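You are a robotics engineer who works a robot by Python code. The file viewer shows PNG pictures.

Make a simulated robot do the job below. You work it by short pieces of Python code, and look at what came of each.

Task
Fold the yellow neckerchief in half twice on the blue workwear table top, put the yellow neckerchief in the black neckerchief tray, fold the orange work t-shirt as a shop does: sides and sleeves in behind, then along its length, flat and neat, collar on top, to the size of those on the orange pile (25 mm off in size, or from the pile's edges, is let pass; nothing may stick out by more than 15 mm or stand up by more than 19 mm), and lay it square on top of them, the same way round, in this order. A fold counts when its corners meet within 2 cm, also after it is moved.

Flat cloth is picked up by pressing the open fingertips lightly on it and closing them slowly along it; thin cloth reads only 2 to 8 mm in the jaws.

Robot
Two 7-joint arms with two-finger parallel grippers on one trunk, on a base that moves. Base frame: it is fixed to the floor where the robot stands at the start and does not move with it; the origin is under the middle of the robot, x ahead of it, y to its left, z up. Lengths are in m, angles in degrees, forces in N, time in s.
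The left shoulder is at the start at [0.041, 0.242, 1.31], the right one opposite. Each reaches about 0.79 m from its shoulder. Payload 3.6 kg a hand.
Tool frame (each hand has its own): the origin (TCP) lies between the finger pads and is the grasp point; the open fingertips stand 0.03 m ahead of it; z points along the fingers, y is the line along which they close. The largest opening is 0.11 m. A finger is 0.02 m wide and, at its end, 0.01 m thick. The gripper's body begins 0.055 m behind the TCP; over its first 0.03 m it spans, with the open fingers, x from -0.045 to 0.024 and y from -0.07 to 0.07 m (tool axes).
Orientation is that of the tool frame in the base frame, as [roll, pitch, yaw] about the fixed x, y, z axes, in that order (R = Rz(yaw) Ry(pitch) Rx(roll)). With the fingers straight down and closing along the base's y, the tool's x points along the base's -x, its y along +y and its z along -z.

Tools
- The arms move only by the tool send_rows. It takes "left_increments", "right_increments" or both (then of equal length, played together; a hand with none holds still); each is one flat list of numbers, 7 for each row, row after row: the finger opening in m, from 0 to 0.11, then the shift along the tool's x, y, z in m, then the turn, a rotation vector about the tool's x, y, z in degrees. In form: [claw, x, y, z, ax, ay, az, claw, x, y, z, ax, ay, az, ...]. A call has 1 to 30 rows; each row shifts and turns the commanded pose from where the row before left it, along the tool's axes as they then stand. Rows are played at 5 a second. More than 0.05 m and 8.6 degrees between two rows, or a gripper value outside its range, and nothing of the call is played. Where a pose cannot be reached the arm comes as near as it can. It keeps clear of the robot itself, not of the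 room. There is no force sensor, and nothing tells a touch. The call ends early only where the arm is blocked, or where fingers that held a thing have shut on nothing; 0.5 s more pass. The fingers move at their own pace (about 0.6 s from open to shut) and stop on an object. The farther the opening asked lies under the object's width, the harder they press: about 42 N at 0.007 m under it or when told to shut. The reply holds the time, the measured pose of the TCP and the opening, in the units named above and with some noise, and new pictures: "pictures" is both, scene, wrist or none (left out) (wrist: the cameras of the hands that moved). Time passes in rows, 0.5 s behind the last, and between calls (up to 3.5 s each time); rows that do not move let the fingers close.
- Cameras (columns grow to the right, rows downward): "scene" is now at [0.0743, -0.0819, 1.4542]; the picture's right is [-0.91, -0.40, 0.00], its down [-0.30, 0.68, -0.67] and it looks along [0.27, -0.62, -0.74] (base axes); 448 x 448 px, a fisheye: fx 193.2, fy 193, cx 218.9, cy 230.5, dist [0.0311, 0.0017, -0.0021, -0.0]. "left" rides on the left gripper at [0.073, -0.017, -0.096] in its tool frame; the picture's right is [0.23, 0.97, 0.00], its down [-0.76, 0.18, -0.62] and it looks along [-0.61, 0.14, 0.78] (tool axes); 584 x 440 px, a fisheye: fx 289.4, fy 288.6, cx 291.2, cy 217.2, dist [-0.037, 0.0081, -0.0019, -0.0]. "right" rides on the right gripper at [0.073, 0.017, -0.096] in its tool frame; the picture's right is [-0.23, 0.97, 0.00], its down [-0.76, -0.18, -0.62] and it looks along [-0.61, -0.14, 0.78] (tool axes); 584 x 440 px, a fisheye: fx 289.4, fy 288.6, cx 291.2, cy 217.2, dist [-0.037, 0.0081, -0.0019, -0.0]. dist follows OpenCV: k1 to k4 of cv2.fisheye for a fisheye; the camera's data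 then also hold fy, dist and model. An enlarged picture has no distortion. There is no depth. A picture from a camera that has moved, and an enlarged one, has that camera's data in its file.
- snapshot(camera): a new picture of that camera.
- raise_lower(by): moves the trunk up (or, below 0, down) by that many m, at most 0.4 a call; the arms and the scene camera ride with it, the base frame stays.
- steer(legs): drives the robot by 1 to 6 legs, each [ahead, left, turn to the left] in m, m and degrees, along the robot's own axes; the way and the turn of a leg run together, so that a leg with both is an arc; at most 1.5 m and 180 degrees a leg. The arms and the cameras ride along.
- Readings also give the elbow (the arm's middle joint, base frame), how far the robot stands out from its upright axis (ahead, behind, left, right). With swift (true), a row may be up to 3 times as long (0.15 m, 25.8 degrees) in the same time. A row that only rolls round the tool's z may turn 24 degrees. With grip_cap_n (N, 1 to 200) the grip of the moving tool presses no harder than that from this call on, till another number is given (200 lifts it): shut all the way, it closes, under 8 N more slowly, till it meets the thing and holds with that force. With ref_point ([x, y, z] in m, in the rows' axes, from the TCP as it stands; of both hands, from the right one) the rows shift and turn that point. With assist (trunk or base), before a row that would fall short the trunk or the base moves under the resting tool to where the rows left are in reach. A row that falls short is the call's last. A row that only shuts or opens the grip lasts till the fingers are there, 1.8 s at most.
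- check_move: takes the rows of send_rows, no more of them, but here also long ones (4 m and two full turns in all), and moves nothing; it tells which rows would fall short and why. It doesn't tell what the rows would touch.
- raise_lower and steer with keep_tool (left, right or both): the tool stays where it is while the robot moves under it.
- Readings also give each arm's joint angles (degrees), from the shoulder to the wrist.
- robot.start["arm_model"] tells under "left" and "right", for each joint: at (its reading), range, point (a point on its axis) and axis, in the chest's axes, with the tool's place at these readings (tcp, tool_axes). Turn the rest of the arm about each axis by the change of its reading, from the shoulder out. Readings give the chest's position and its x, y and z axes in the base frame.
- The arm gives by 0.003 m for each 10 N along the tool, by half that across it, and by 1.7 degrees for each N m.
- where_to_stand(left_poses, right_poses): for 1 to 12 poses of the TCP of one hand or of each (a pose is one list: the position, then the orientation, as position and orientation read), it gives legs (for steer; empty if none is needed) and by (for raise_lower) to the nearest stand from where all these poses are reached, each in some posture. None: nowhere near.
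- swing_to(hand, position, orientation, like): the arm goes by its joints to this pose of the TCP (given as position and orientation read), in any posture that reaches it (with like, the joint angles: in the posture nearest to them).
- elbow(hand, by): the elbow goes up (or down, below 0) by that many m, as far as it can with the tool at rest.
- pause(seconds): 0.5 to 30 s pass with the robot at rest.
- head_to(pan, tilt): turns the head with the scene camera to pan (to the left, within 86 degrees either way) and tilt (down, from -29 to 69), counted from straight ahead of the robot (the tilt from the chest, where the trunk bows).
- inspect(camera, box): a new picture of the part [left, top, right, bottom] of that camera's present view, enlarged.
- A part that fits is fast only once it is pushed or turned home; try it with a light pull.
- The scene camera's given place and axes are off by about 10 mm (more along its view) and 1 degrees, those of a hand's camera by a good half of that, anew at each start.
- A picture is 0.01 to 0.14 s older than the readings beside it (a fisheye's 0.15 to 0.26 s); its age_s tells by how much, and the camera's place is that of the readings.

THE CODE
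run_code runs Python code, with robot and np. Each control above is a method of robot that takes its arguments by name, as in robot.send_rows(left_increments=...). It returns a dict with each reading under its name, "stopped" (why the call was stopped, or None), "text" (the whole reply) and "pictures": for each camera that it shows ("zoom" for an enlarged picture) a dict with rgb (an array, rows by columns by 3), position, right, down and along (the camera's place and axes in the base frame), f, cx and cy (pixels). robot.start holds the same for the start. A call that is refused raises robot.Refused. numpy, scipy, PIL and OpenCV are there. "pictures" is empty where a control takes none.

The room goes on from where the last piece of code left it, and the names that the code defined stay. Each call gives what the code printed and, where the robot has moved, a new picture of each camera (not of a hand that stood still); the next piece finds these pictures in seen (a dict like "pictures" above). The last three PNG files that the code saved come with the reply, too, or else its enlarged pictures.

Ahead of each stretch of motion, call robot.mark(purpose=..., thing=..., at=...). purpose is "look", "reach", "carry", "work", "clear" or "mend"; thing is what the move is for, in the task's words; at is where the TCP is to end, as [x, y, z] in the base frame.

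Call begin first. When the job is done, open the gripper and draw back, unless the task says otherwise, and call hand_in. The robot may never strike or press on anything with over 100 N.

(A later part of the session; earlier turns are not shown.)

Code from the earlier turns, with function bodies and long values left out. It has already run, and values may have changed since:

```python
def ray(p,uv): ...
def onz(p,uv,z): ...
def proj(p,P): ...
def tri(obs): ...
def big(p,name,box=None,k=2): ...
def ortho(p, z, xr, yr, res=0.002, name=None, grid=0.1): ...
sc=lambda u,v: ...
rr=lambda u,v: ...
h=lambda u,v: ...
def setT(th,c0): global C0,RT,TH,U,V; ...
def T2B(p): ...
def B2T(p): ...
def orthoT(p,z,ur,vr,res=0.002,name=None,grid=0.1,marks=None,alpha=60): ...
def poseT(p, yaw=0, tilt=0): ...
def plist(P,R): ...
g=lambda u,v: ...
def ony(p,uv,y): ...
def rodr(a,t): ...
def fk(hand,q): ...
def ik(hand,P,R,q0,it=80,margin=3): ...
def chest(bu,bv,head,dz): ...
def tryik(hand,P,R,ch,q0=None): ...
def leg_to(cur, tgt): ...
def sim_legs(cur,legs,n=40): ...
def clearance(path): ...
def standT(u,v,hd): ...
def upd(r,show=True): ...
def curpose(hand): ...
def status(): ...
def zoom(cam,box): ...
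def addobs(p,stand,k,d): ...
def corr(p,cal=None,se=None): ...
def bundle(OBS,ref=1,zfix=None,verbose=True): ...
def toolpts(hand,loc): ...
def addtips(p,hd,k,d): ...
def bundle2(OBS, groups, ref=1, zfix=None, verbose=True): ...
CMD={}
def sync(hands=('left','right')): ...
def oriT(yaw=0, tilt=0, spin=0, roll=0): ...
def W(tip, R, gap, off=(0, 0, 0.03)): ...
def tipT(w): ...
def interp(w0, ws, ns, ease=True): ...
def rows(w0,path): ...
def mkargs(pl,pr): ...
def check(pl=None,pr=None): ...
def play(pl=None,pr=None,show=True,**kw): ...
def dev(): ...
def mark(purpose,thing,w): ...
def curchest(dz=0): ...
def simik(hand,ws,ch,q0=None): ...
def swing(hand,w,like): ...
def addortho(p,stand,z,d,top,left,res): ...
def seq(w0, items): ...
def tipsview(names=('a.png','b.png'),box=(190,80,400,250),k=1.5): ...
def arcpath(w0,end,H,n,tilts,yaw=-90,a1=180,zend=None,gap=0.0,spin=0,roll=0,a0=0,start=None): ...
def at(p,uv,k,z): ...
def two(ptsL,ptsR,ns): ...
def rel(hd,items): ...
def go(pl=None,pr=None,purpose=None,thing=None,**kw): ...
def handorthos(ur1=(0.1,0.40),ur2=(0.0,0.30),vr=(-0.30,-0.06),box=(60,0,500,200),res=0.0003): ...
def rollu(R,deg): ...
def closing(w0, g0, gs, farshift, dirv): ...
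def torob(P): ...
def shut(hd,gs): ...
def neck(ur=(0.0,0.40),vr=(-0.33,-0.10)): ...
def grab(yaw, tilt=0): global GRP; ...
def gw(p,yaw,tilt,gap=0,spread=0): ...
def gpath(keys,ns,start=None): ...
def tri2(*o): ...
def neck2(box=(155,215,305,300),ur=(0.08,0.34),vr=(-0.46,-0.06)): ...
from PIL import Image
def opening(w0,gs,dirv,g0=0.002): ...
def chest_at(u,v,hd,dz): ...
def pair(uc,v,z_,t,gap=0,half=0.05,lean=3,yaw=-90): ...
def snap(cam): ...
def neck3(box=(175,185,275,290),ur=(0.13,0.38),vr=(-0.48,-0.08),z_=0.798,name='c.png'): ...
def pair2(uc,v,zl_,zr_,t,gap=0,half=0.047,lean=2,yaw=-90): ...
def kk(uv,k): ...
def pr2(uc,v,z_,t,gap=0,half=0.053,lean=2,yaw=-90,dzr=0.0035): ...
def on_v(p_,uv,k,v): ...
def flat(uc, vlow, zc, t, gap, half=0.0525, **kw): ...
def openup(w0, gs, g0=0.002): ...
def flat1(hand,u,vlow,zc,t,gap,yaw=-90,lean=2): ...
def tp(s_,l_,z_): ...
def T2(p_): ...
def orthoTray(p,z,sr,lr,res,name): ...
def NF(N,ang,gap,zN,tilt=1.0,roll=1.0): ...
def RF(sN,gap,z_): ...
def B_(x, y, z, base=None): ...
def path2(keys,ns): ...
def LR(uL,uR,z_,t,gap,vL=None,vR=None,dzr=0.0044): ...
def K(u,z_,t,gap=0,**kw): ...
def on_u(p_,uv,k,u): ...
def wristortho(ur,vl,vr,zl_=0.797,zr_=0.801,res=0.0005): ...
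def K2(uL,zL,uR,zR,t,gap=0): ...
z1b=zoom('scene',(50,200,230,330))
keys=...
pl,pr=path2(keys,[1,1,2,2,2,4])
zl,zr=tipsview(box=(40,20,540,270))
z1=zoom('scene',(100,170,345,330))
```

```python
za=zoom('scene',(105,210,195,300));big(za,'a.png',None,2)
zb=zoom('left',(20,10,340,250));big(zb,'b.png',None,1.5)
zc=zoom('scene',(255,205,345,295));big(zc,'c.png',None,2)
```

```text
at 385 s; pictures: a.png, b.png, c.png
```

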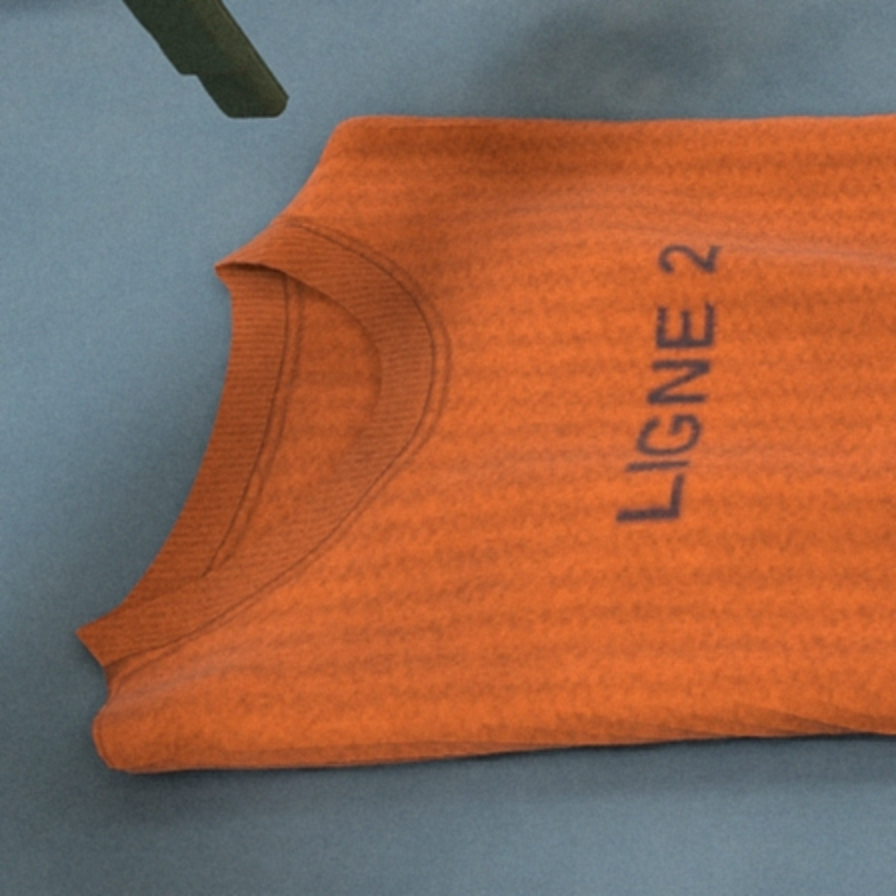

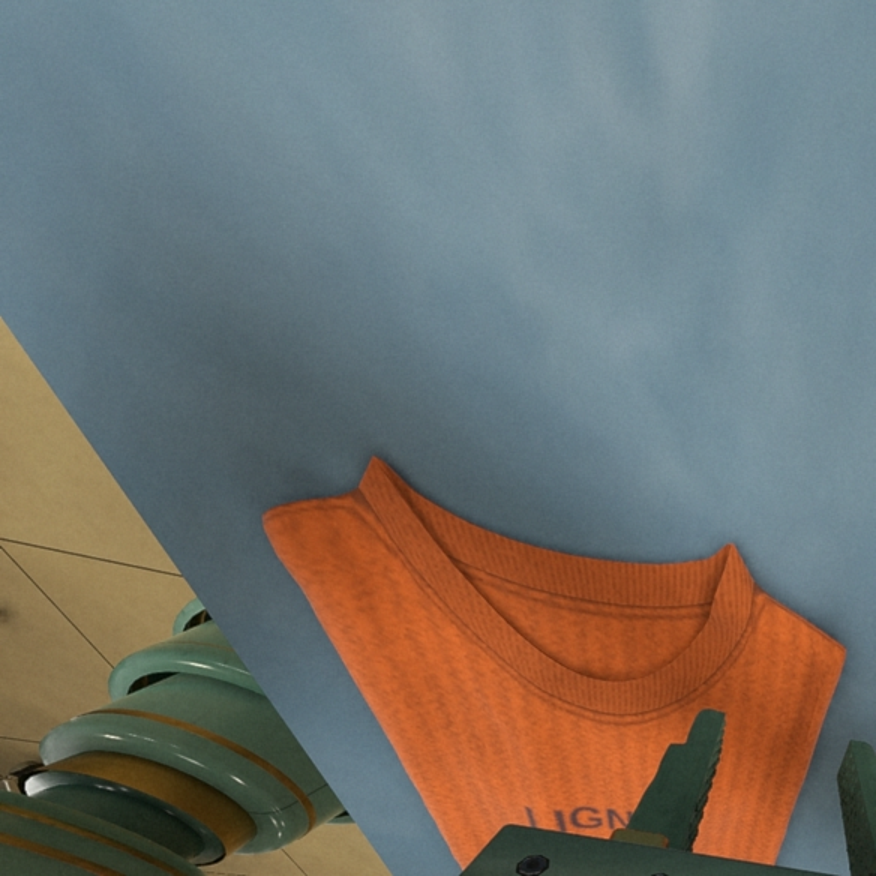

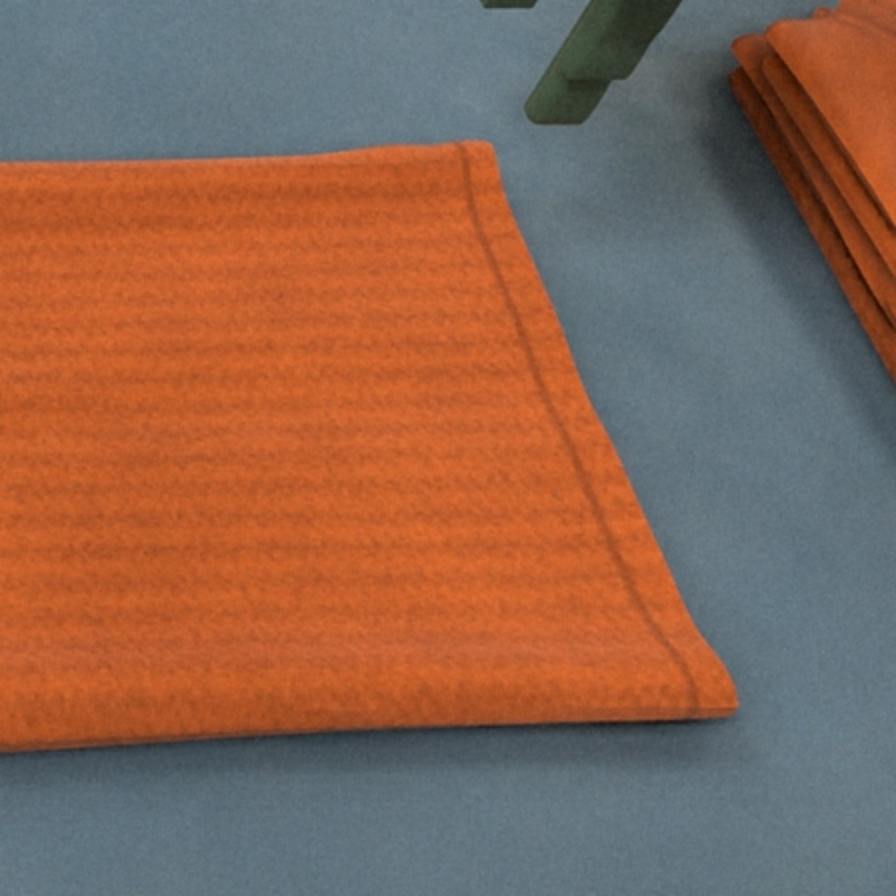

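```python
for nm,a_,b_ in [('near neck',(77,633),(375,456)),('far neck',(216,267),(733,543)),('near shoulder',(100,750),(264,520)),('far shoulder',(345,122),(846,652)),('L foot',(680,521),(527,845))]:
    print(nm,tri2((za,a_,2),(zb,b_,1.5)))
zr=zoom('right',(235,20,560,200));big(zr,'b.png',None,1.5)
zs=zoom('scene',(170,205,260,300));big(zs,'a.png',None,2);Image.new('RGB',(8,8)).save('c.png')
```

```text
near neck (array([ 0.1114, -0.5017,  0.8024]), array([0.0015, 0.0015]))
far neck (array([ 0.2634, -0.4968,  0.8009]), array([0.0018, 0.0018]))
near shoulder (array([ 0.0675, -0.5339,  0.816 ]), array([0.001, 0.001]))
far shoulder (array([ 0.333 , -0.5317,  0.8077]), array([0.0013, 0.0013]))
L foot (array([ 0.1419, -0.7097,  0.8271]), array([0.0015, 0.0015]))
at 385 s; pictures: b.png, a.png, c.png
```

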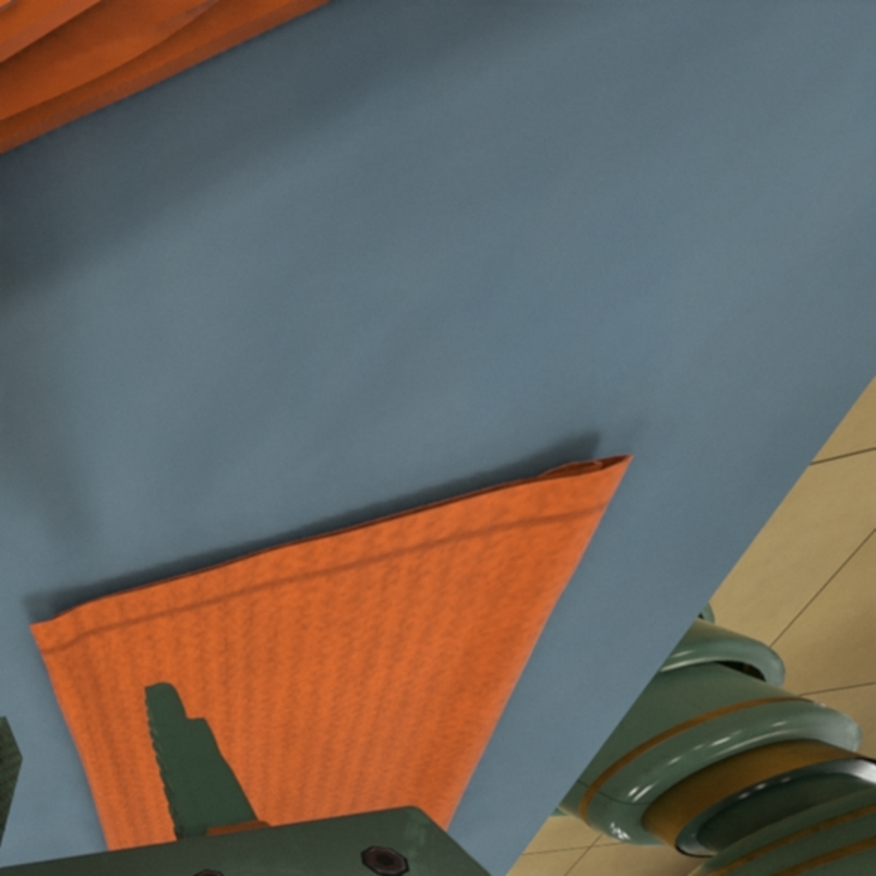

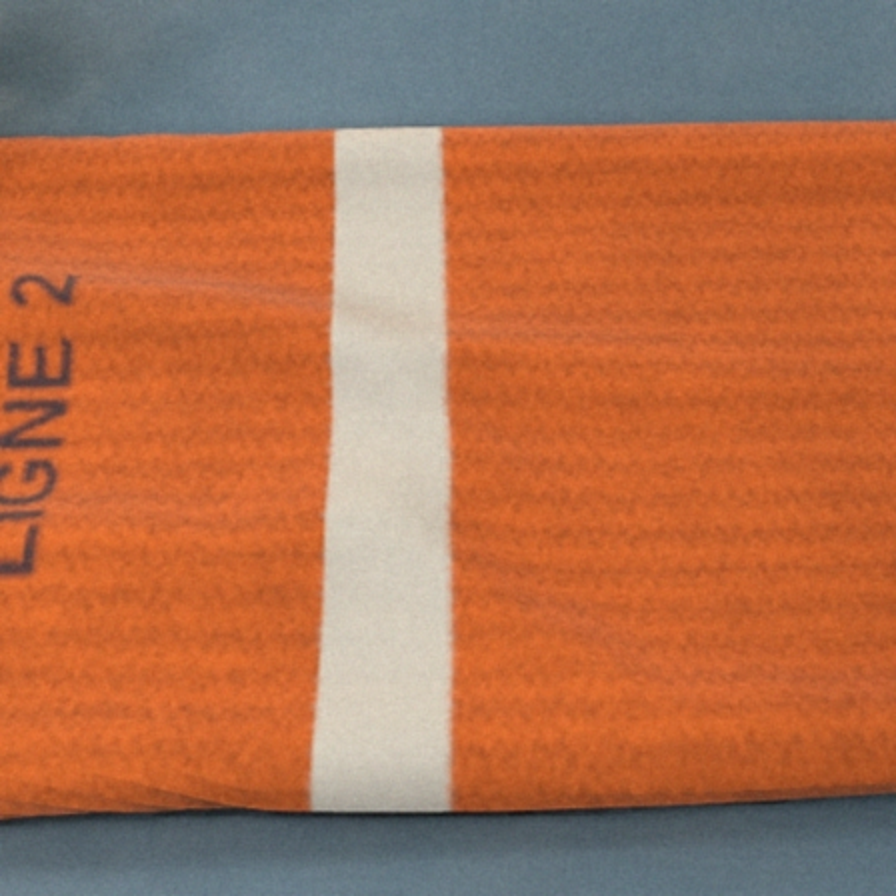

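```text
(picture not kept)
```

```python
zb2=zoom('left',(95,190,205,280));big(zb2,'b.png',None,1.5)
za2=zoom('scene',(150,228,190,273));big(za2,'a.png',None,2)
ims=[]
for z_ in (0.805,0.815,0.825):
    A=orthoT([corr(za)],z_,(0.05,0.35),(-0.75,-0.48),0.001);B=orthoT([corr(zb)],z_,(0.05,0.35),(-0.75,-0.48),0.001)
    g=lambda x:(x[...,0].astype(float)/np.median(x[100:200,100:160,0])*150).clip(0,255)
    ims.append(np.stack([g(A),g(B),g(B)],-1).astype(np.uint8))
Image.fromarray(np.concatenate(ims,1)).resize((1215,450),Image.BICUBIC).save('c.png')
```

```text
at 385 s; pictures: b.png, a.png, c.png
```

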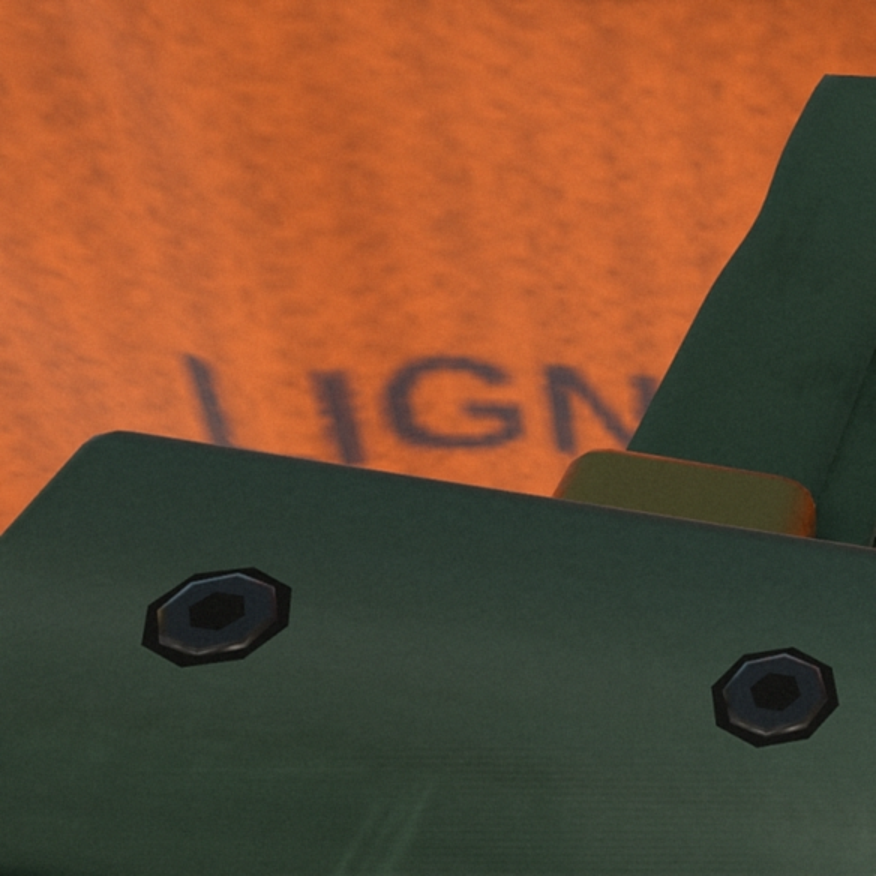

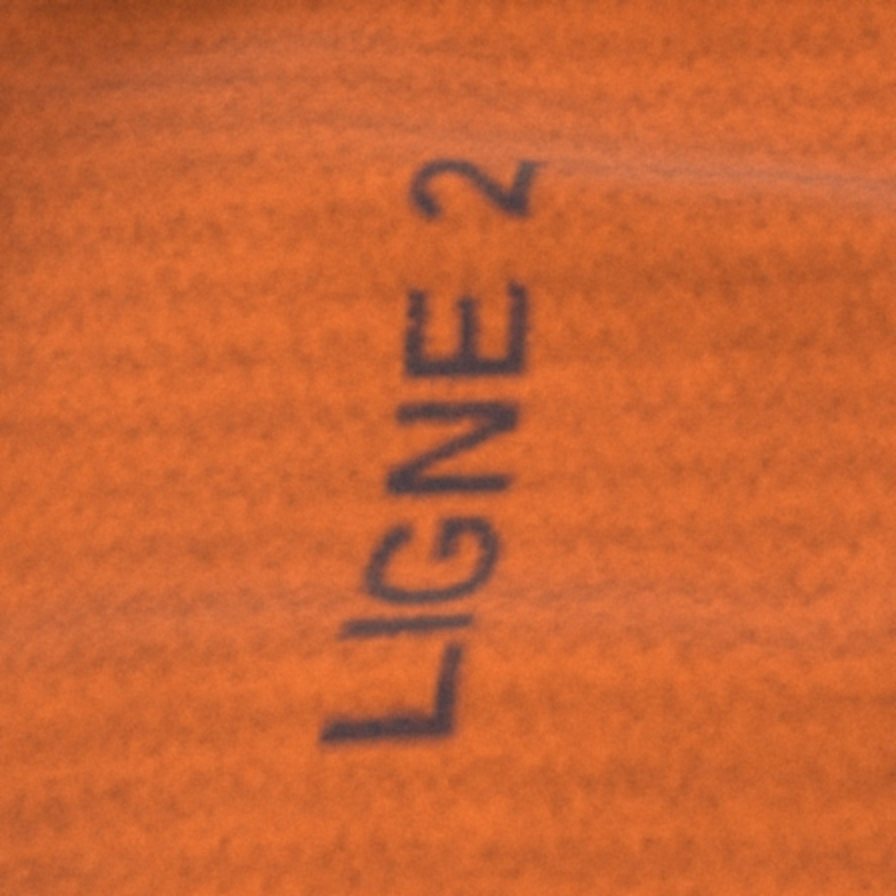

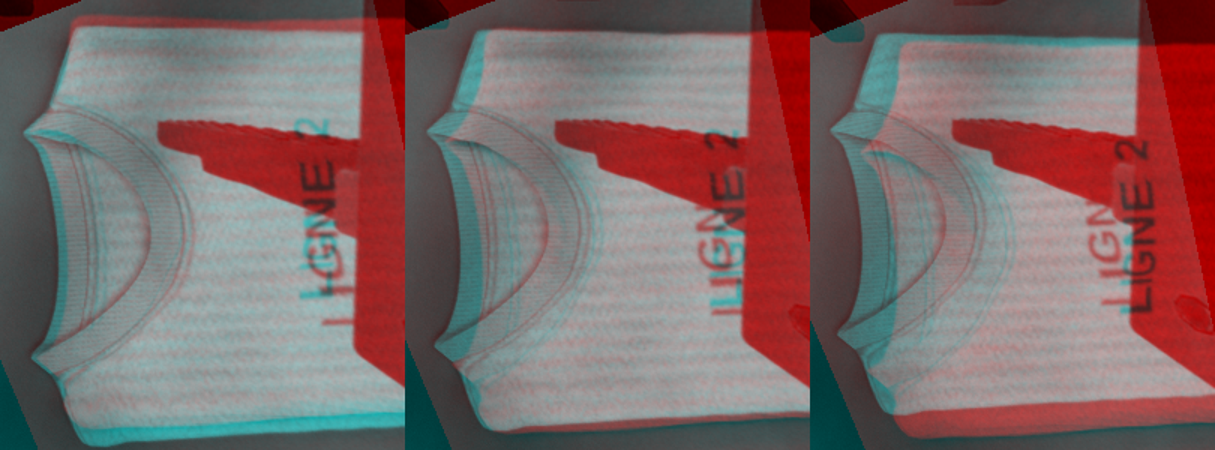

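```python
for nm,a_,b_ in [('L top',(322,733),(190,355)),('I top',(340,629),(325,371)),('N top',(388,486),(556,366)),('G top',(366,565),(445,358))]:
    print(nm,tri2((za2,a_,2),(zb2,b_,1.5)))
for nm,a_,b_ in [('hem far',(494,143),(32,626)),('hem near',(738,712),(632,456))]:
    print(nm,tri2((zc,a_,2),(zr,b_,1.5)))
for nm,uv in [('stripe far up',(336,129)),('stripe far low',(441,128)),('stripe near up',(311,810)),('stripe near low',(452,811)),('mid low',(450,470))]:
    print(nm,at(zs,uv,2,0.808).round(4))
```

```text
L top (array([ 0.145 , -0.6828,  0.8179]), array([0.0022, 0.0022]))
I top (array([ 0.1645, -0.6823,  0.8173]), array([0.0019, 0.0019]))
N top (array([ 0.1968, -0.6825,  0.8082]), array([0.0021, 0.0021]))
G top (array([ 0.1801, -0.6822,  0.8105]), array([0.002, 0.002]))
hem far (array([ 0.341 , -1.1834,  0.8204]), array([0.0023, 0.0023]))
hem near (array([ 0.0906, -1.1906,  0.8119]), array([0.0018, 0.0018]))
stripe far up [ 0.3378 -0.7895  0.808 ]
stripe far low [ 0.3379 -0.8299  0.808 ]
stripe near up [ 0.075  -0.7964  0.808 ]
stripe near low [ 0.0746 -0.8377  0.808 ]
mid low [ 0.1881 -0.8355  0.808 ]
at 385 s; pictures: none, as the robot has not moved
```

```python
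def PAIR(c,yaw,tilt,gap,half=0.0775,lean=2,dzr=0.004):
    d=np.array([-np.sin(np.radians(yaw)),np.cos(np.radians(yaw))])
    return (W((c[0]+half*d[0],c[1]+half*d[1],c[2]),oriT(yaw,tilt,-90,-lean),gap), W((c[0]-half*d[0],c[1]-half*d[1],c[2]+dzr),oriT(yaw,tilt,90,lean),gap))
def ppath(keys,ns,start=None,**kw):
    ws=[PAIR(*k,**kw) for k in keys];s_=start or (CMD['left'],CMD['right'])
    return interp(s_[0],[w[0] for w in ws],ns),interp(s_[1],[w[1] for w in ws],ns)
def chk(keys,ns,**kw):
    pl,pr=ppath(keys,ns,**kw);a=mkargs(pl,pr);print(robot.check_move(**a)['text'])
for dv in (0.0,0.06,0.12):
    print('--- base shifted by',-dv)
    pl,pr=two([W((0.16,-0.70+dv,0.88),oriT(50,0,-90,0),0.066),PAIR((0.2075,-0.863+dv,0.83),91.5,0,0.066)[0]],[W((0.30,-1.0+dv,0.88),oriT(50,0,90,0),0.066),PAIR((0.2075,-0.863+dv,0.83),91.5,0,0.066)[1]],[3,3])
    a_,b_=ppath([((0.2075,-0.863+dv,0.80),91.5,0,0.066),((0.205,-0.79+dv,0.95),91.5,5,0),((0.205,-0.75+dv,1.08),91.5,10,0),((0.205,-0.75+dv,1.19),91.5,15,0),((0.22,-0.80+dv,1.25),45,25,0),((0.25,-0.856,1.25),0,35,0)],[1,3,3,3,3,3],start=(pl[-1],pr[-1]))
    print(robot.check_move(**mkargs(pl+a_,pr+b_))['text'])
```

```text
--- base shifted by -0.0
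left hand would fall short: row 16, 17, 18, 19 (row 16: joint 5 at its end (1 is at the shoulder); short by 0.032 m and 2.0 degrees; another posture of the arm reaches the last pose; with assist the robot looks for a place from which the rows are in reach)
--- base shifted by -0.06
left hand would fall short: row 16, 17, 18 (row 16: joint 5 at its end (1 is at the shoulder); short by 0.026 m and 1.0 degrees; another posture of the arm reaches the last pose; with assist the robot looks for a place from which the rows are in reach)
right hand would fall short: row 11, 12, 13, 14, 15, 16, 17 (row 11: joint 2 at its end (1 is at the shoulder); short by 0.022 m and 1.0 degrees; another posture of the arm reaches the last pose; with assist the robot looks for a place from which the rows are in reach)
--- base shifted by -0.12
left hand would fall short: row 16, 17 (row 16: joint 5 at its end (1 is at the shoulder); short by 0.014 m and 1.0 degrees; another posture of the arm reaches the last pose; with assist the robot looks for a place from which the rows are in reach)
right hand would fall short: row 6, 7, 8, 9, 10, 11, 12, 13, 14, 15, 16, 17, 18 (row 6: joint 2 at its end (1 is at the shoulder); short by 0.026 m and 10.0 degrees; another posture of the arm reaches the last pose; with assist the robot looks for a place from which the rows are in reach)
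at 385 s; pictures: scene
```

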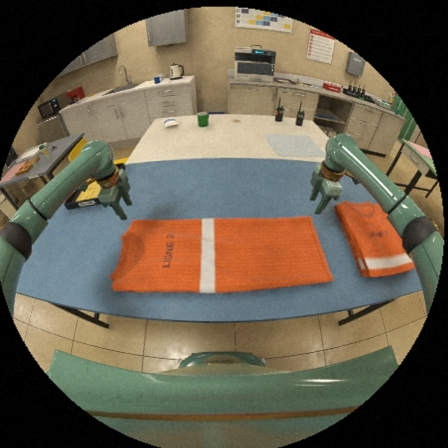

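```python
pl,pr=two([W((0.16,-0.70,0.88),oriT(50,0,-90,0),0.066),PAIR((0.2075,-0.863,0.83),91.5,0,0.066)[0]],[W((0.30,-1.0,0.88),oriT(50,0,90,0),0.066),PAIR((0.2075,-0.863,0.83),91.5,0,0.066)[1]],[3,3])
for keys in ([((0.2075,-0.863,0.80),91.5,0,0.066),((0.205,-0.76,0.92),91.5,15,0),((0.203,-0.66,1.05),91.5,35,0),((0.202,-0.63,1.19),91.5,55,0),((0.27,-0.72,1.24),45,55,0),((0.34,-0.856,1.25),0,50,0)],
             [((0.2075,-0.863,0.80),91.5,0,0.066),((0.205,-0.76,0.92),91.5,20,0),((0.203,-0.64,1.05),91.5,45,0),((0.202,-0.59,1.19),91.5,65,0),((0.30,-0.70,1.24),45,60,0),((0.40,-0.856,1.25),0,55,0)]):
    a_,b_=ppath(keys,[1,3,3,3,4,4],start=(pl[-1],pr[-1]))
    print(robot.check_move(**mkargs(pl+a_,pr+b_))['text'])
    ch=chest_at(-0.2607,-0.856,0,-0.12)
    simik('left',(pl+a_)[2::3],ch);simik('right',(pr+b_)[2::3],ch)
```

```text
left hand would fall short: row 15, 16, 17 (row 15: joint 5 at its end (1 is at the shoulder); short by 0.007 m and 1.0 degrees; another posture of the arm reaches the last pose; with assist the robot looks for a place from which the rows are in reach)
left [ 0.16 -0.7   0.88] [  77   41  -82  116  110 -111   70] 0.0 [ 0.05 -0.43  1.1 ]
left [ 0.13  -0.865  0.83 ] [  77   12  -93  103  100 -106  127] 0.0 [ 0.1  -0.58  1.07]
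left [ 0.129 -0.804  0.87 ] [  86   16  -96  109  114 -117  134] 0.0 [ 0.11 -0.55  1.12]
left [ 0.126 -0.687  1.006] [ 115   24 -105  119  147 -132  141] 0.0 [ 0.1  -0.51  1.26]
left [ 0.125 -0.636  1.155] [ 167    1 -143  114  161 -105   94] 0.0265 [-0.02 -0.58  1.45]
left [ 0.157 -0.642  1.223] [ 167   10 -130  116  154 -121   89] 0.0 [-0.06 -0.58  1.47]
left [ 0.243 -0.683  1.244] [ 150   26 -110  115  125 -120   62] 0.0 [ 0.   -0.5   1.41]
left [ 0.34  -0.778  1.25 ] [ 125   25  -86   97  100 -102   14] 0.0 [ 0.08 -0.51  1.32]
right [ 0.3  -1.    0.88] [  72   22  -63   78  105 -124  -50] 0.0001 [ 0.09 -1.19  1.07]
right [ 0.285 -0.861  0.834] [  69    0  -63   59   93 -119  -91] 0.0 [ 0.09 -1.07  1.05]
right [ 0.283 -0.8    0.874] [  71   -5  -59   58   95 -114  -92] 0.0001 [ 0.1  -1.05  1.06]
right [ 0.281 -0.683  1.01 ] [  82  -16  -49   49  100 -108  -93] 0.0 [ 0.1  -0.99  1.12]
right [ 0.28  -0.632  1.159] [  92  -20  -37   45  105 -101  -96] 0.0 [ 0.1  -0.98  1.18]
right [ 0.299 -0.682  1.227] [ 90  -8 -40  73  93 -95 -65] 0.0 [ 0.12 -1.04  1.16]
right [ 0.33  -0.813  1.248] [  93    8  -46   93   86 -109  -23] 0.0001 [ 0.13 -1.12  1.18]
right [ 0.34  -0.933  1.254] [ 102   18  -55   97   97 -134   18] 0.0 [ 0.12 -1.17  1.23]
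every row is in reach
left [ 0.16 -0.7   0.88] [  77   41  -82  116  110 -111   70] 0.0 [ 0.05 -0.43  1.1 ]
left [ 0.13  -0.865  0.83 ] [  77   12  -93  103  100 -106  127] 0.0 [ 0.1  -0.58  1.07]
left [ 0.129 -0.805  0.87 ] [  88   13  -98  107  116 -119  136] 0.0001 [ 0.12 -0.57  1.13]
left [ 0.126 -0.675  1.006] [ 118   20 -111  117  151 -135  143] 0.0 [ 0.1  -0.53  1.28]
left [ 0.125 -0.6    1.155] [ 162    1 -144  117  161 -115  102] 0.0012 [-0.03 -0.63  1.46]
left [ 0.168 -0.609  1.223] [ 167   10 -135  120  147 -122   90] 0.0 [-0.05 -0.58  1.47]
left [ 0.28  -0.669  1.244] [ 146   26 -112  112  115 -119   59] 0.0 [ 0.02 -0.5   1.4 ]
left [ 0.4   -0.778  1.25 ] [123  22 -89  87  90 -91   5] 0.0 [ 0.09 -0.52  1.31]
right [ 0.3  -1.    0.88] [  72   22  -63   78  105 -124  -50] 0.0001 [ 0.09 -1.19  1.07]
right [ 0.285 -0.861  0.834] [  69    0  -63   59   93 -119  -91] 0.0 [ 0.09 -1.07  1.05]
right [ 0.283 -0.801  0.874] [  70   -3  -58   61   95 -112  -93] 0.0001 [ 0.09 -1.06  1.05]
right [ 0.281 -0.671  1.01 ] [  77  -14  -46   54   98 -101  -97] 0.0 [ 0.1 -1.   1.1]
right [ 0.28  -0.596  1.159] [  90  -20  -42   43  108  -85 -107] 0.0 [ 0.1  -0.97  1.17]
right [ 0.31  -0.65   1.227] [ 91  -7 -48  70  91 -75 -72] 0.0 [ 0.12 -1.04  1.17]
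right [ 0.368 -0.798  1.248] [ 96  10 -53  87  79 -91 -31] 0.0001 [ 0.13 -1.13  1.19]
right [ 0.4   -0.934  1.254] [ 102   17  -59   87   80 -115    2] 0.0 [ 0.12 -1.16  1.23]
at 385 s; pictures: scene
```

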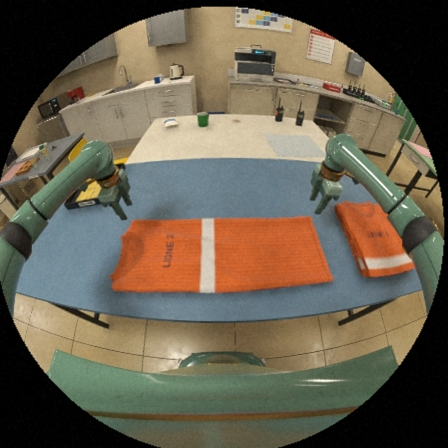

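```python
G0=0.066;YW=91.5
pl,pr=two([W((0.18,-0.73,0.885),oriT(52,0,-90,-1),0.06),PAIR((0.2075,-0.863,0.85),YW,0,G0)[0],PAIR((0.2075,-0.863,0.825),YW,0,G0)[0]],
          [W((0.305,-0.99,0.89),oriT(52,0,90,1),0.06),PAIR((0.2075,-0.863,0.85),YW,0,G0)[1],PAIR((0.2075,-0.863,0.825),YW,0,G0)[1]],[7,7,2])
r=go(pl,pr,'reach','orange work t-shirt')
wristortho((0.03,0.39),(-0.98,-0.75),(-0.98,-0.75),0.803,0.807)
z1=zoom('scene',(100,170,345,330));big(z1,'a.png',None,2)
```

```text
NOTE ["left joints allow a turn about the tool's z of: [300.0, -50.0]", "right joints allow a turn about the tool's z of: [260.0, -80.0]"]
t 389.7 base T [-0.2607 -0.856 ] 0.1 chest z 1.1896
left tcp [ 0.1296 -0.8652  0.8541] tip [ 0.1305 -0.865   0.8241] z [ 0.03  0.   -1.  ] y [-0.02  1.    0.  ] gap 0.0657 q [  78   12  -94  101  100 -104  125] elb [ 0.1  -0.58  1.08]
right tcp [ 0.287  -0.8608  0.8602] tip [ 0.286  -0.861   0.8302] z [-0.03 -0.01 -1.  ] y [ 0.03 -1.    0.01] gap 0.0661 q [  70   -1  -64   57   93 -117  -92] elb [ 0.09 -1.07  1.05]
 dev left [ 0.5  0.  -0.9] [ 0.2  0.2 -0.3]
 dev right [1.  0.  1.2] [-0.3 -0.1  0. ]
at 390 s; pictures: scene, right, left, c.png, a.png
```

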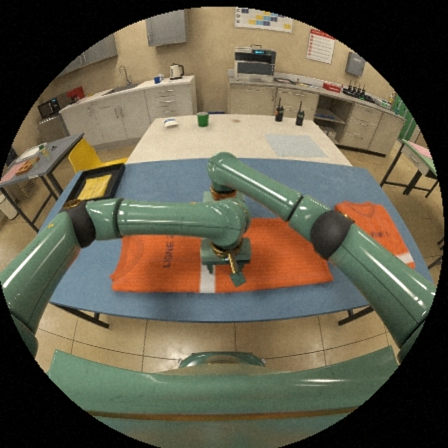

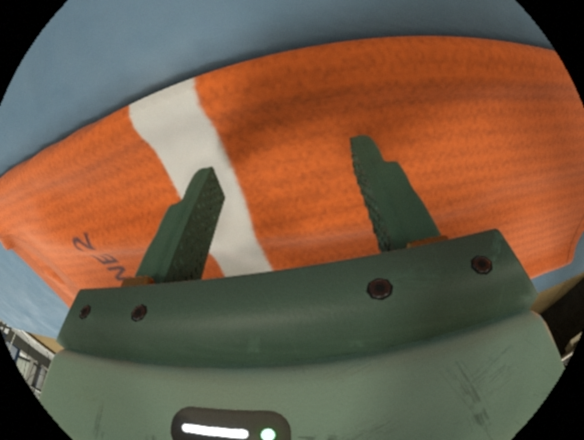

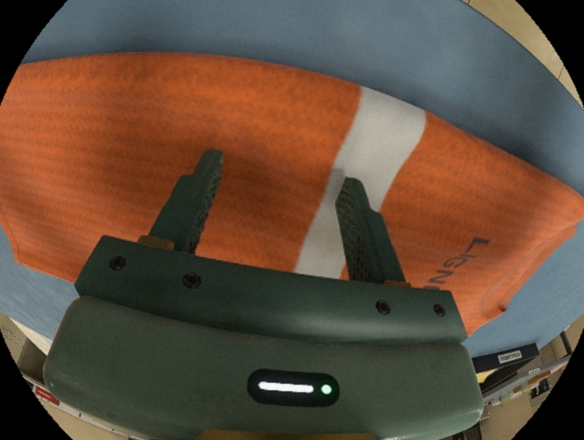

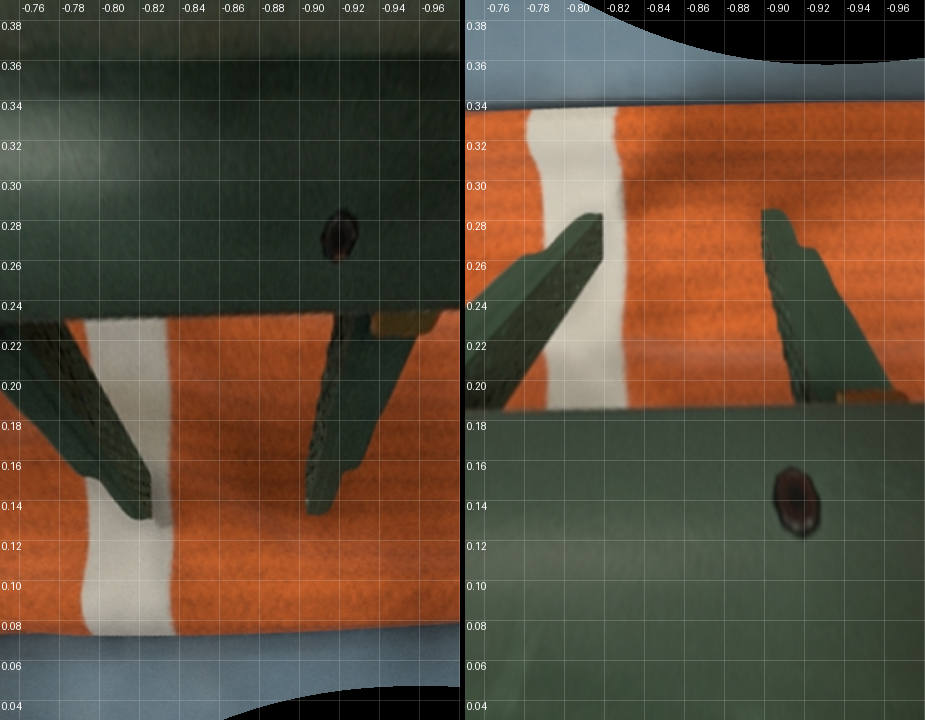

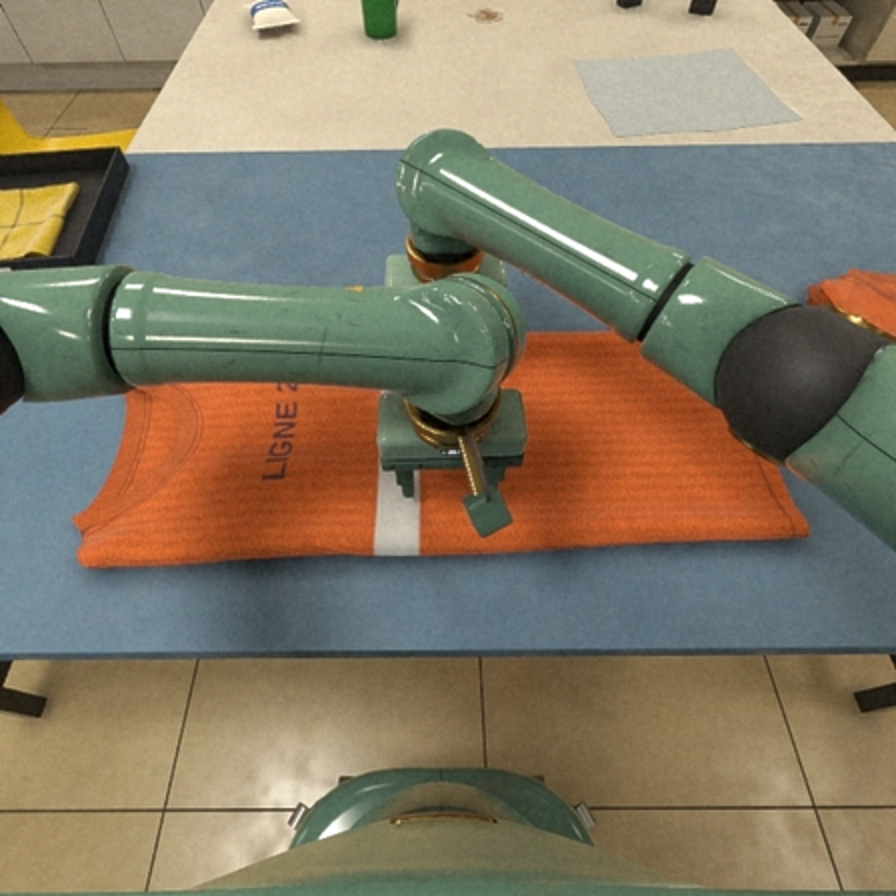

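```python
YW=92.0
pl,pr=ppath([((0.2075,-0.8625,0.806),YW,0,G0),((0.2075,-0.8625,0.795),YW,0,G0)],[2,3])
r=go(pl,pr,'reach','orange work t-shirt')
zl,zr=tipsview(box=(130,30,450,270))
```

```text
NOTE ["left joints allow a turn about the tool's z of: [290.0, -50.0]", "right joints allow a turn about the tool's z of: [270.0, -70.0]"]
t 391.0 base T [-0.2607 -0.856 ] 0.1 chest z 1.1902
left tcp [ 0.1293 -0.8651  0.8304] tip [ 0.1302 -0.8649  0.8004] z [ 0.03  0.01 -1.  ] y [-0.03  1.    0.01] gap 0.0658 q [  75   11  -95   98   96 -102  123] elb [ 0.09 -0.58  1.06]
right tcp [ 0.2869 -0.8596  0.8344] tip [ 0.286  -0.8597  0.8044] z [-0.03 -0.   -1.  ] y [ 0.04 -1.    0.  ] gap 0.0661 q [  68   -2  -65   53   88 -112  -97] elb [ 0.08 -1.06  1.04]
 dev left [0.2 0.3 5.4] [ 0.3  0.1 -0.3]
 dev right [1.1 0.  5.4] [-0.2 -0.3  0.1]
at 391 s; pictures: scene, right, left, a.png, b.png
```

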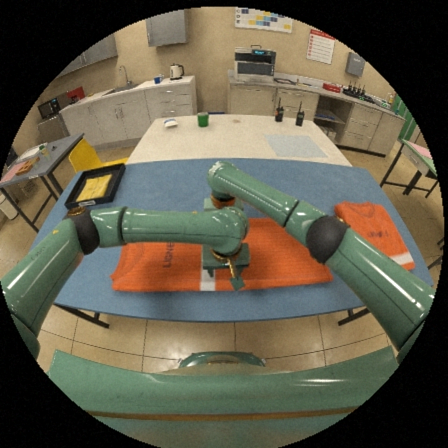

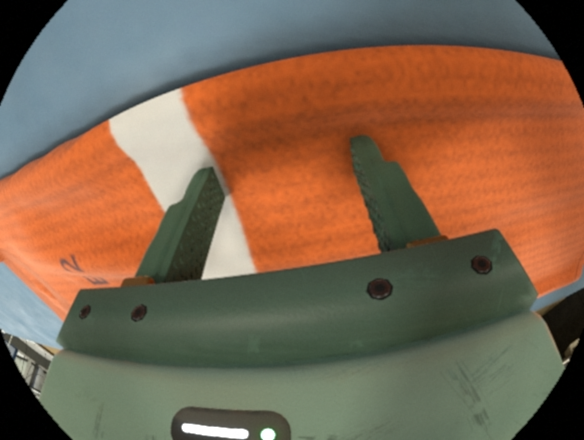

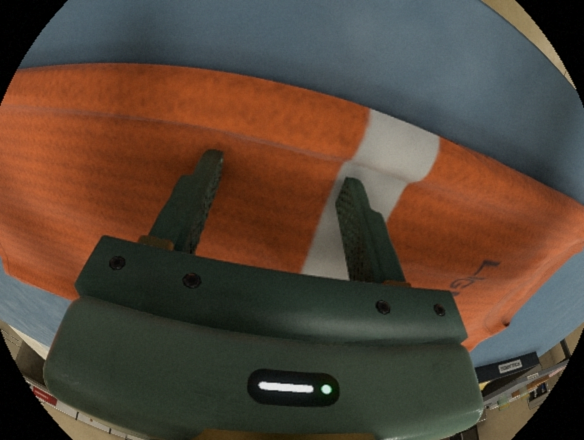

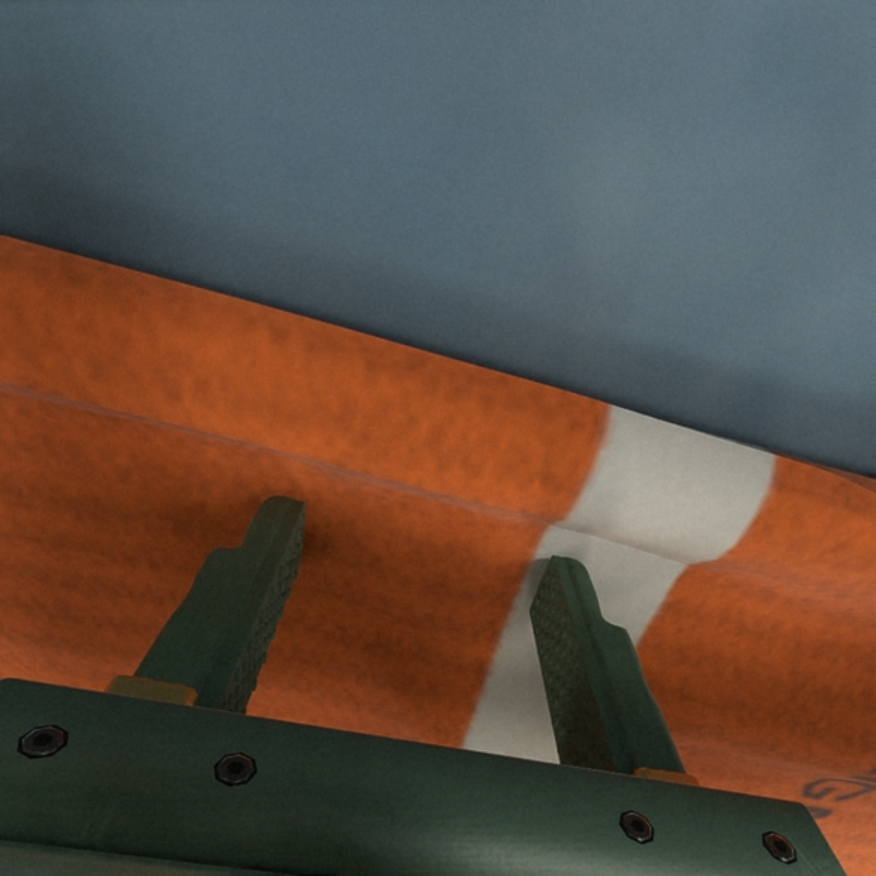

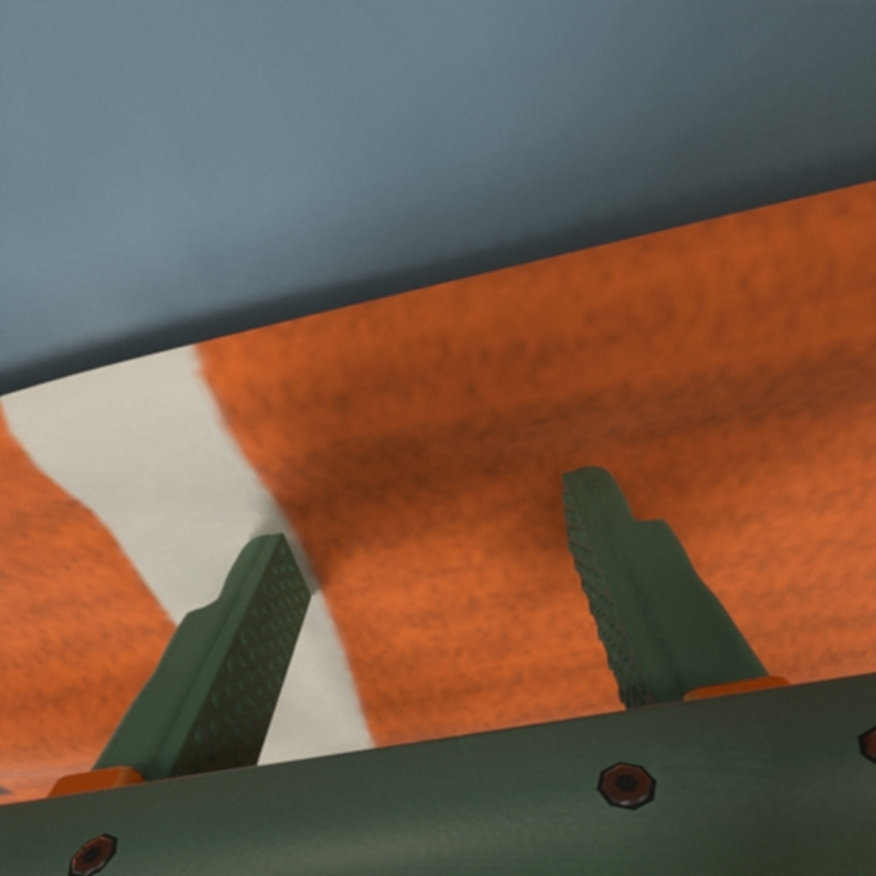

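```python
gs=[0.061,0.056,0.051,0.046,0.041,0.036,0.031,0.026,0.021,0.016,0.011,0.005,0.0,0.0]
ws=[PAIR((0.2075,-0.8625,0.7957),YW,0,g_) for g_ in gs]
r=go([w[0] for w in ws],[w[1] for w in ws],'reach','orange work t-shirt')
zl,zr=tipsview(box=(130,20,450,270))
z1=zoom('scene',(150,220,300,320));big(z1,'c.png',None,2)
```

```text
NOTE ["left joints allow a turn about the tool's z of: [290.0, -50.0]", "right joints allow a turn about the tool's z of: [270.0, -70.0]"]
t 401.3 base T [-0.2607 -0.856 ] 0.1 chest z 1.19
left tcp [ 0.1292 -0.8649  0.8305] tip [ 0.1304 -0.8649  0.8005] z [ 0.04  0.   -1.  ] y [-0.03  1.   -0.  ] gap 0.0073 q [  75   12  -95   99   95 -102  123] elb [ 0.09 -0.58  1.06]
right tcp [ 0.287  -0.8591  0.8347] tip [ 0.2861 -0.8592  0.8047] z [-0.03 -0.   -1.  ] y [ 0.04 -1.    0.  ] gap 0.0064 q [  68   -2  -65   53   88 -112  -98] elb [ 0.08 -1.06  1.04]
 dev left [0.3 0.3 4.8] [ 0.  -0.3 -0. ]
 dev right [1.1 0.6 5. ] [ 0.  -0.2  0.3]
at 401 s; pictures: scene, right, left, a.png, b.png, c.png
```

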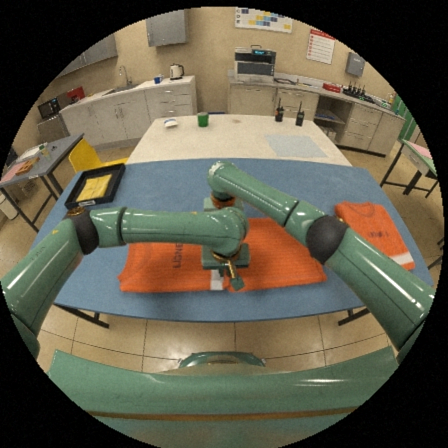

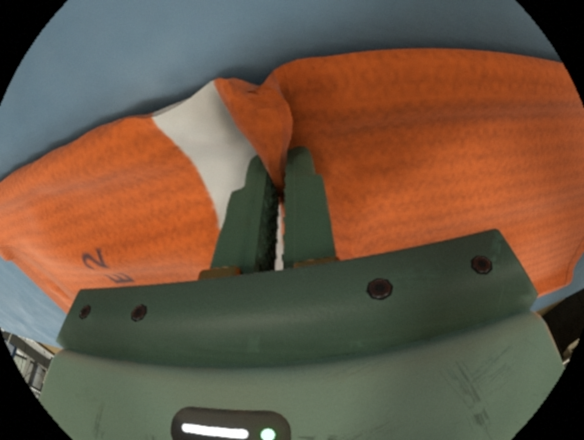

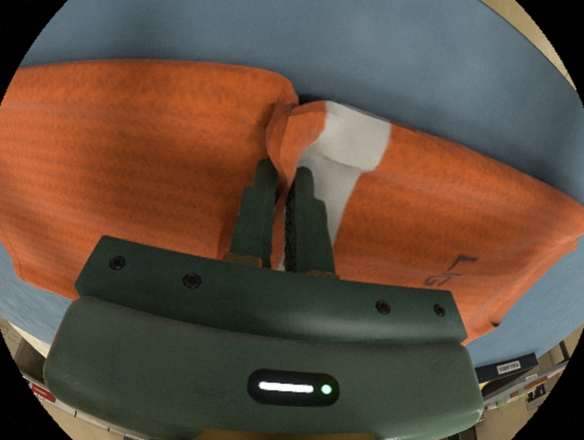

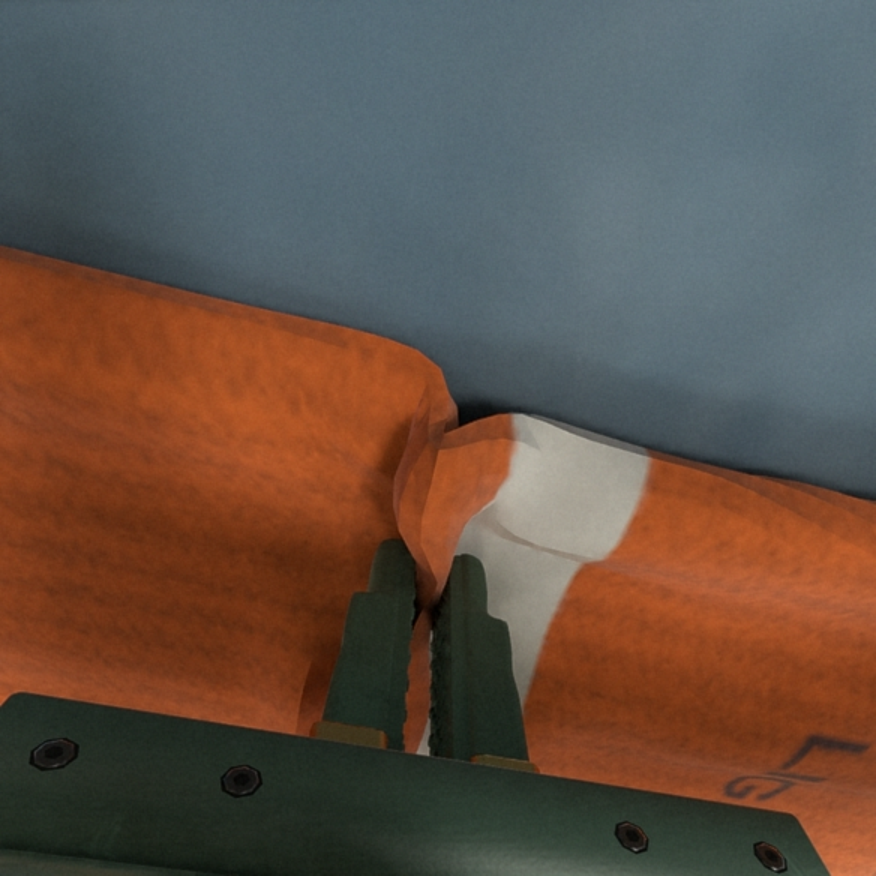

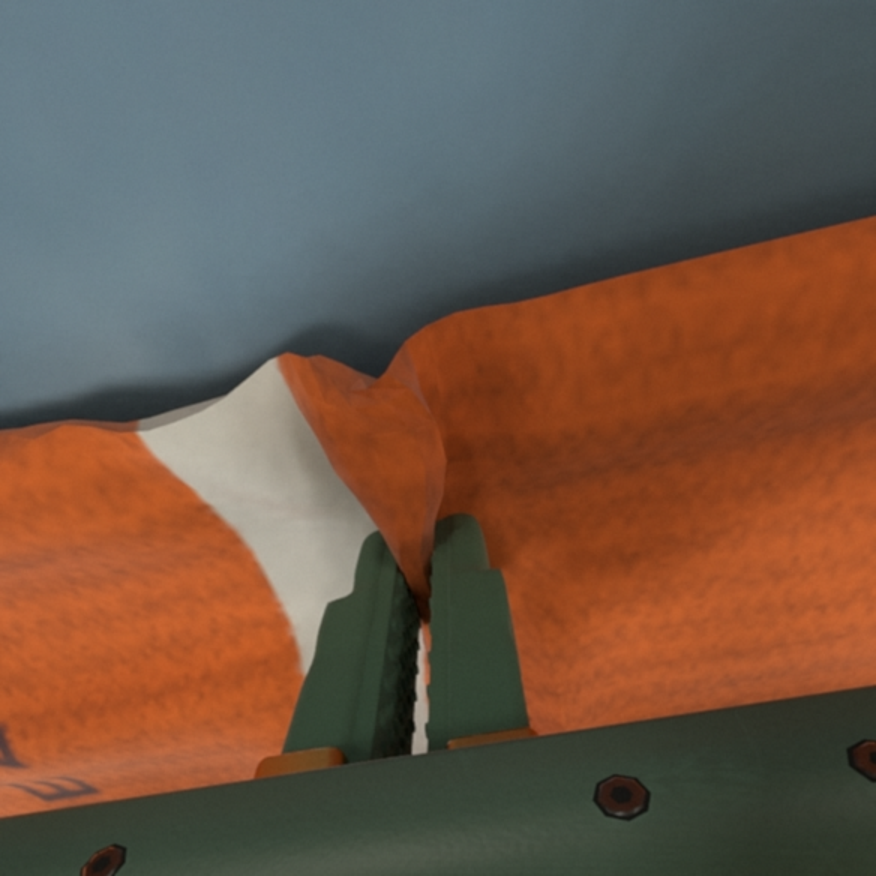

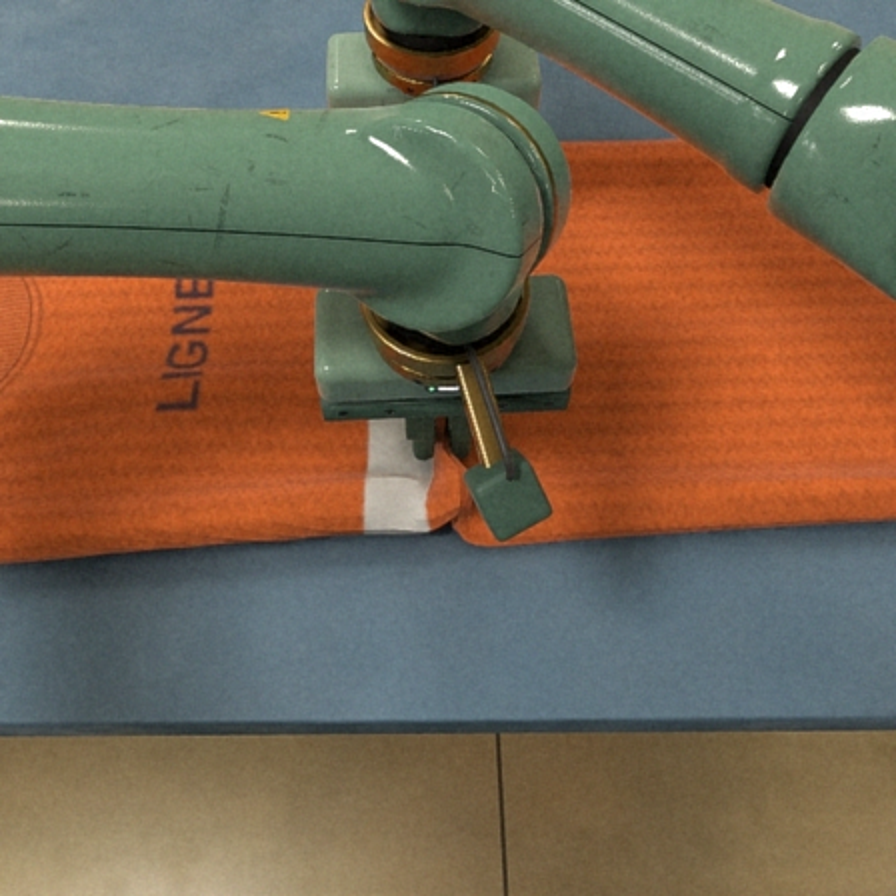

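```python
def AX(dv,z_): return (0.2075-0.026*dv,-0.8625+dv,z_)
pl,pr=ppath([(AX(0.004,0.812),YW,1,0),(AX(0.04,0.865),YW,8,0),(AX(0.098,0.922),YW,18,0),(AX(0.155,0.98),YW,30,0),(AX(0.203,1.035),YW,42,0)],[2,4,4,4,5])
r=go(pl,pr,'work','orange work t-shirt')
zl,zr=tipsview(box=(100,10,480,290))
z1=zoom('scene',(70,150,290,340));big(z1,'c.png',None,2)
```

```text
NOTE ["left joints allow a turn about the tool's z of: [320.0, -70.0]", "right joints allow a turn about the tool's z of: [280.0, -70.0]"]
t 406.2 base T [-0.2607 -0.856 ] 0.1 chest z 1.1896
left tcp [ 0.1246 -0.6817  1.0569] tip [ 0.125  -0.6616  1.0346] z [ 0.01  0.67 -0.74] y [-0.03  0.74  0.67] gap 0.0069 q [ 128   16 -118  116  155 -131  137] elb [ 0.08 -0.55  1.32]
right tcp [ 0.2813 -0.6766  1.0615] tip [ 0.2796 -0.6564  1.0393] z [-0.06  0.67 -0.74] y [ 0.03 -0.74 -0.67] gap 0.0063 q [  79  -15  -44   52  100  -98 -100] elb [ 0.1  -1.    1.11]
 dev left [ 0.2  0.6 -0.4] [-0.  -0.1  0. ]
 dev right [-0.1  0.4  0.3] [ 0.3 -0.1 -0. ]
at 407 s; pictures: scene, right, left, a.png, b.png, c.png
```

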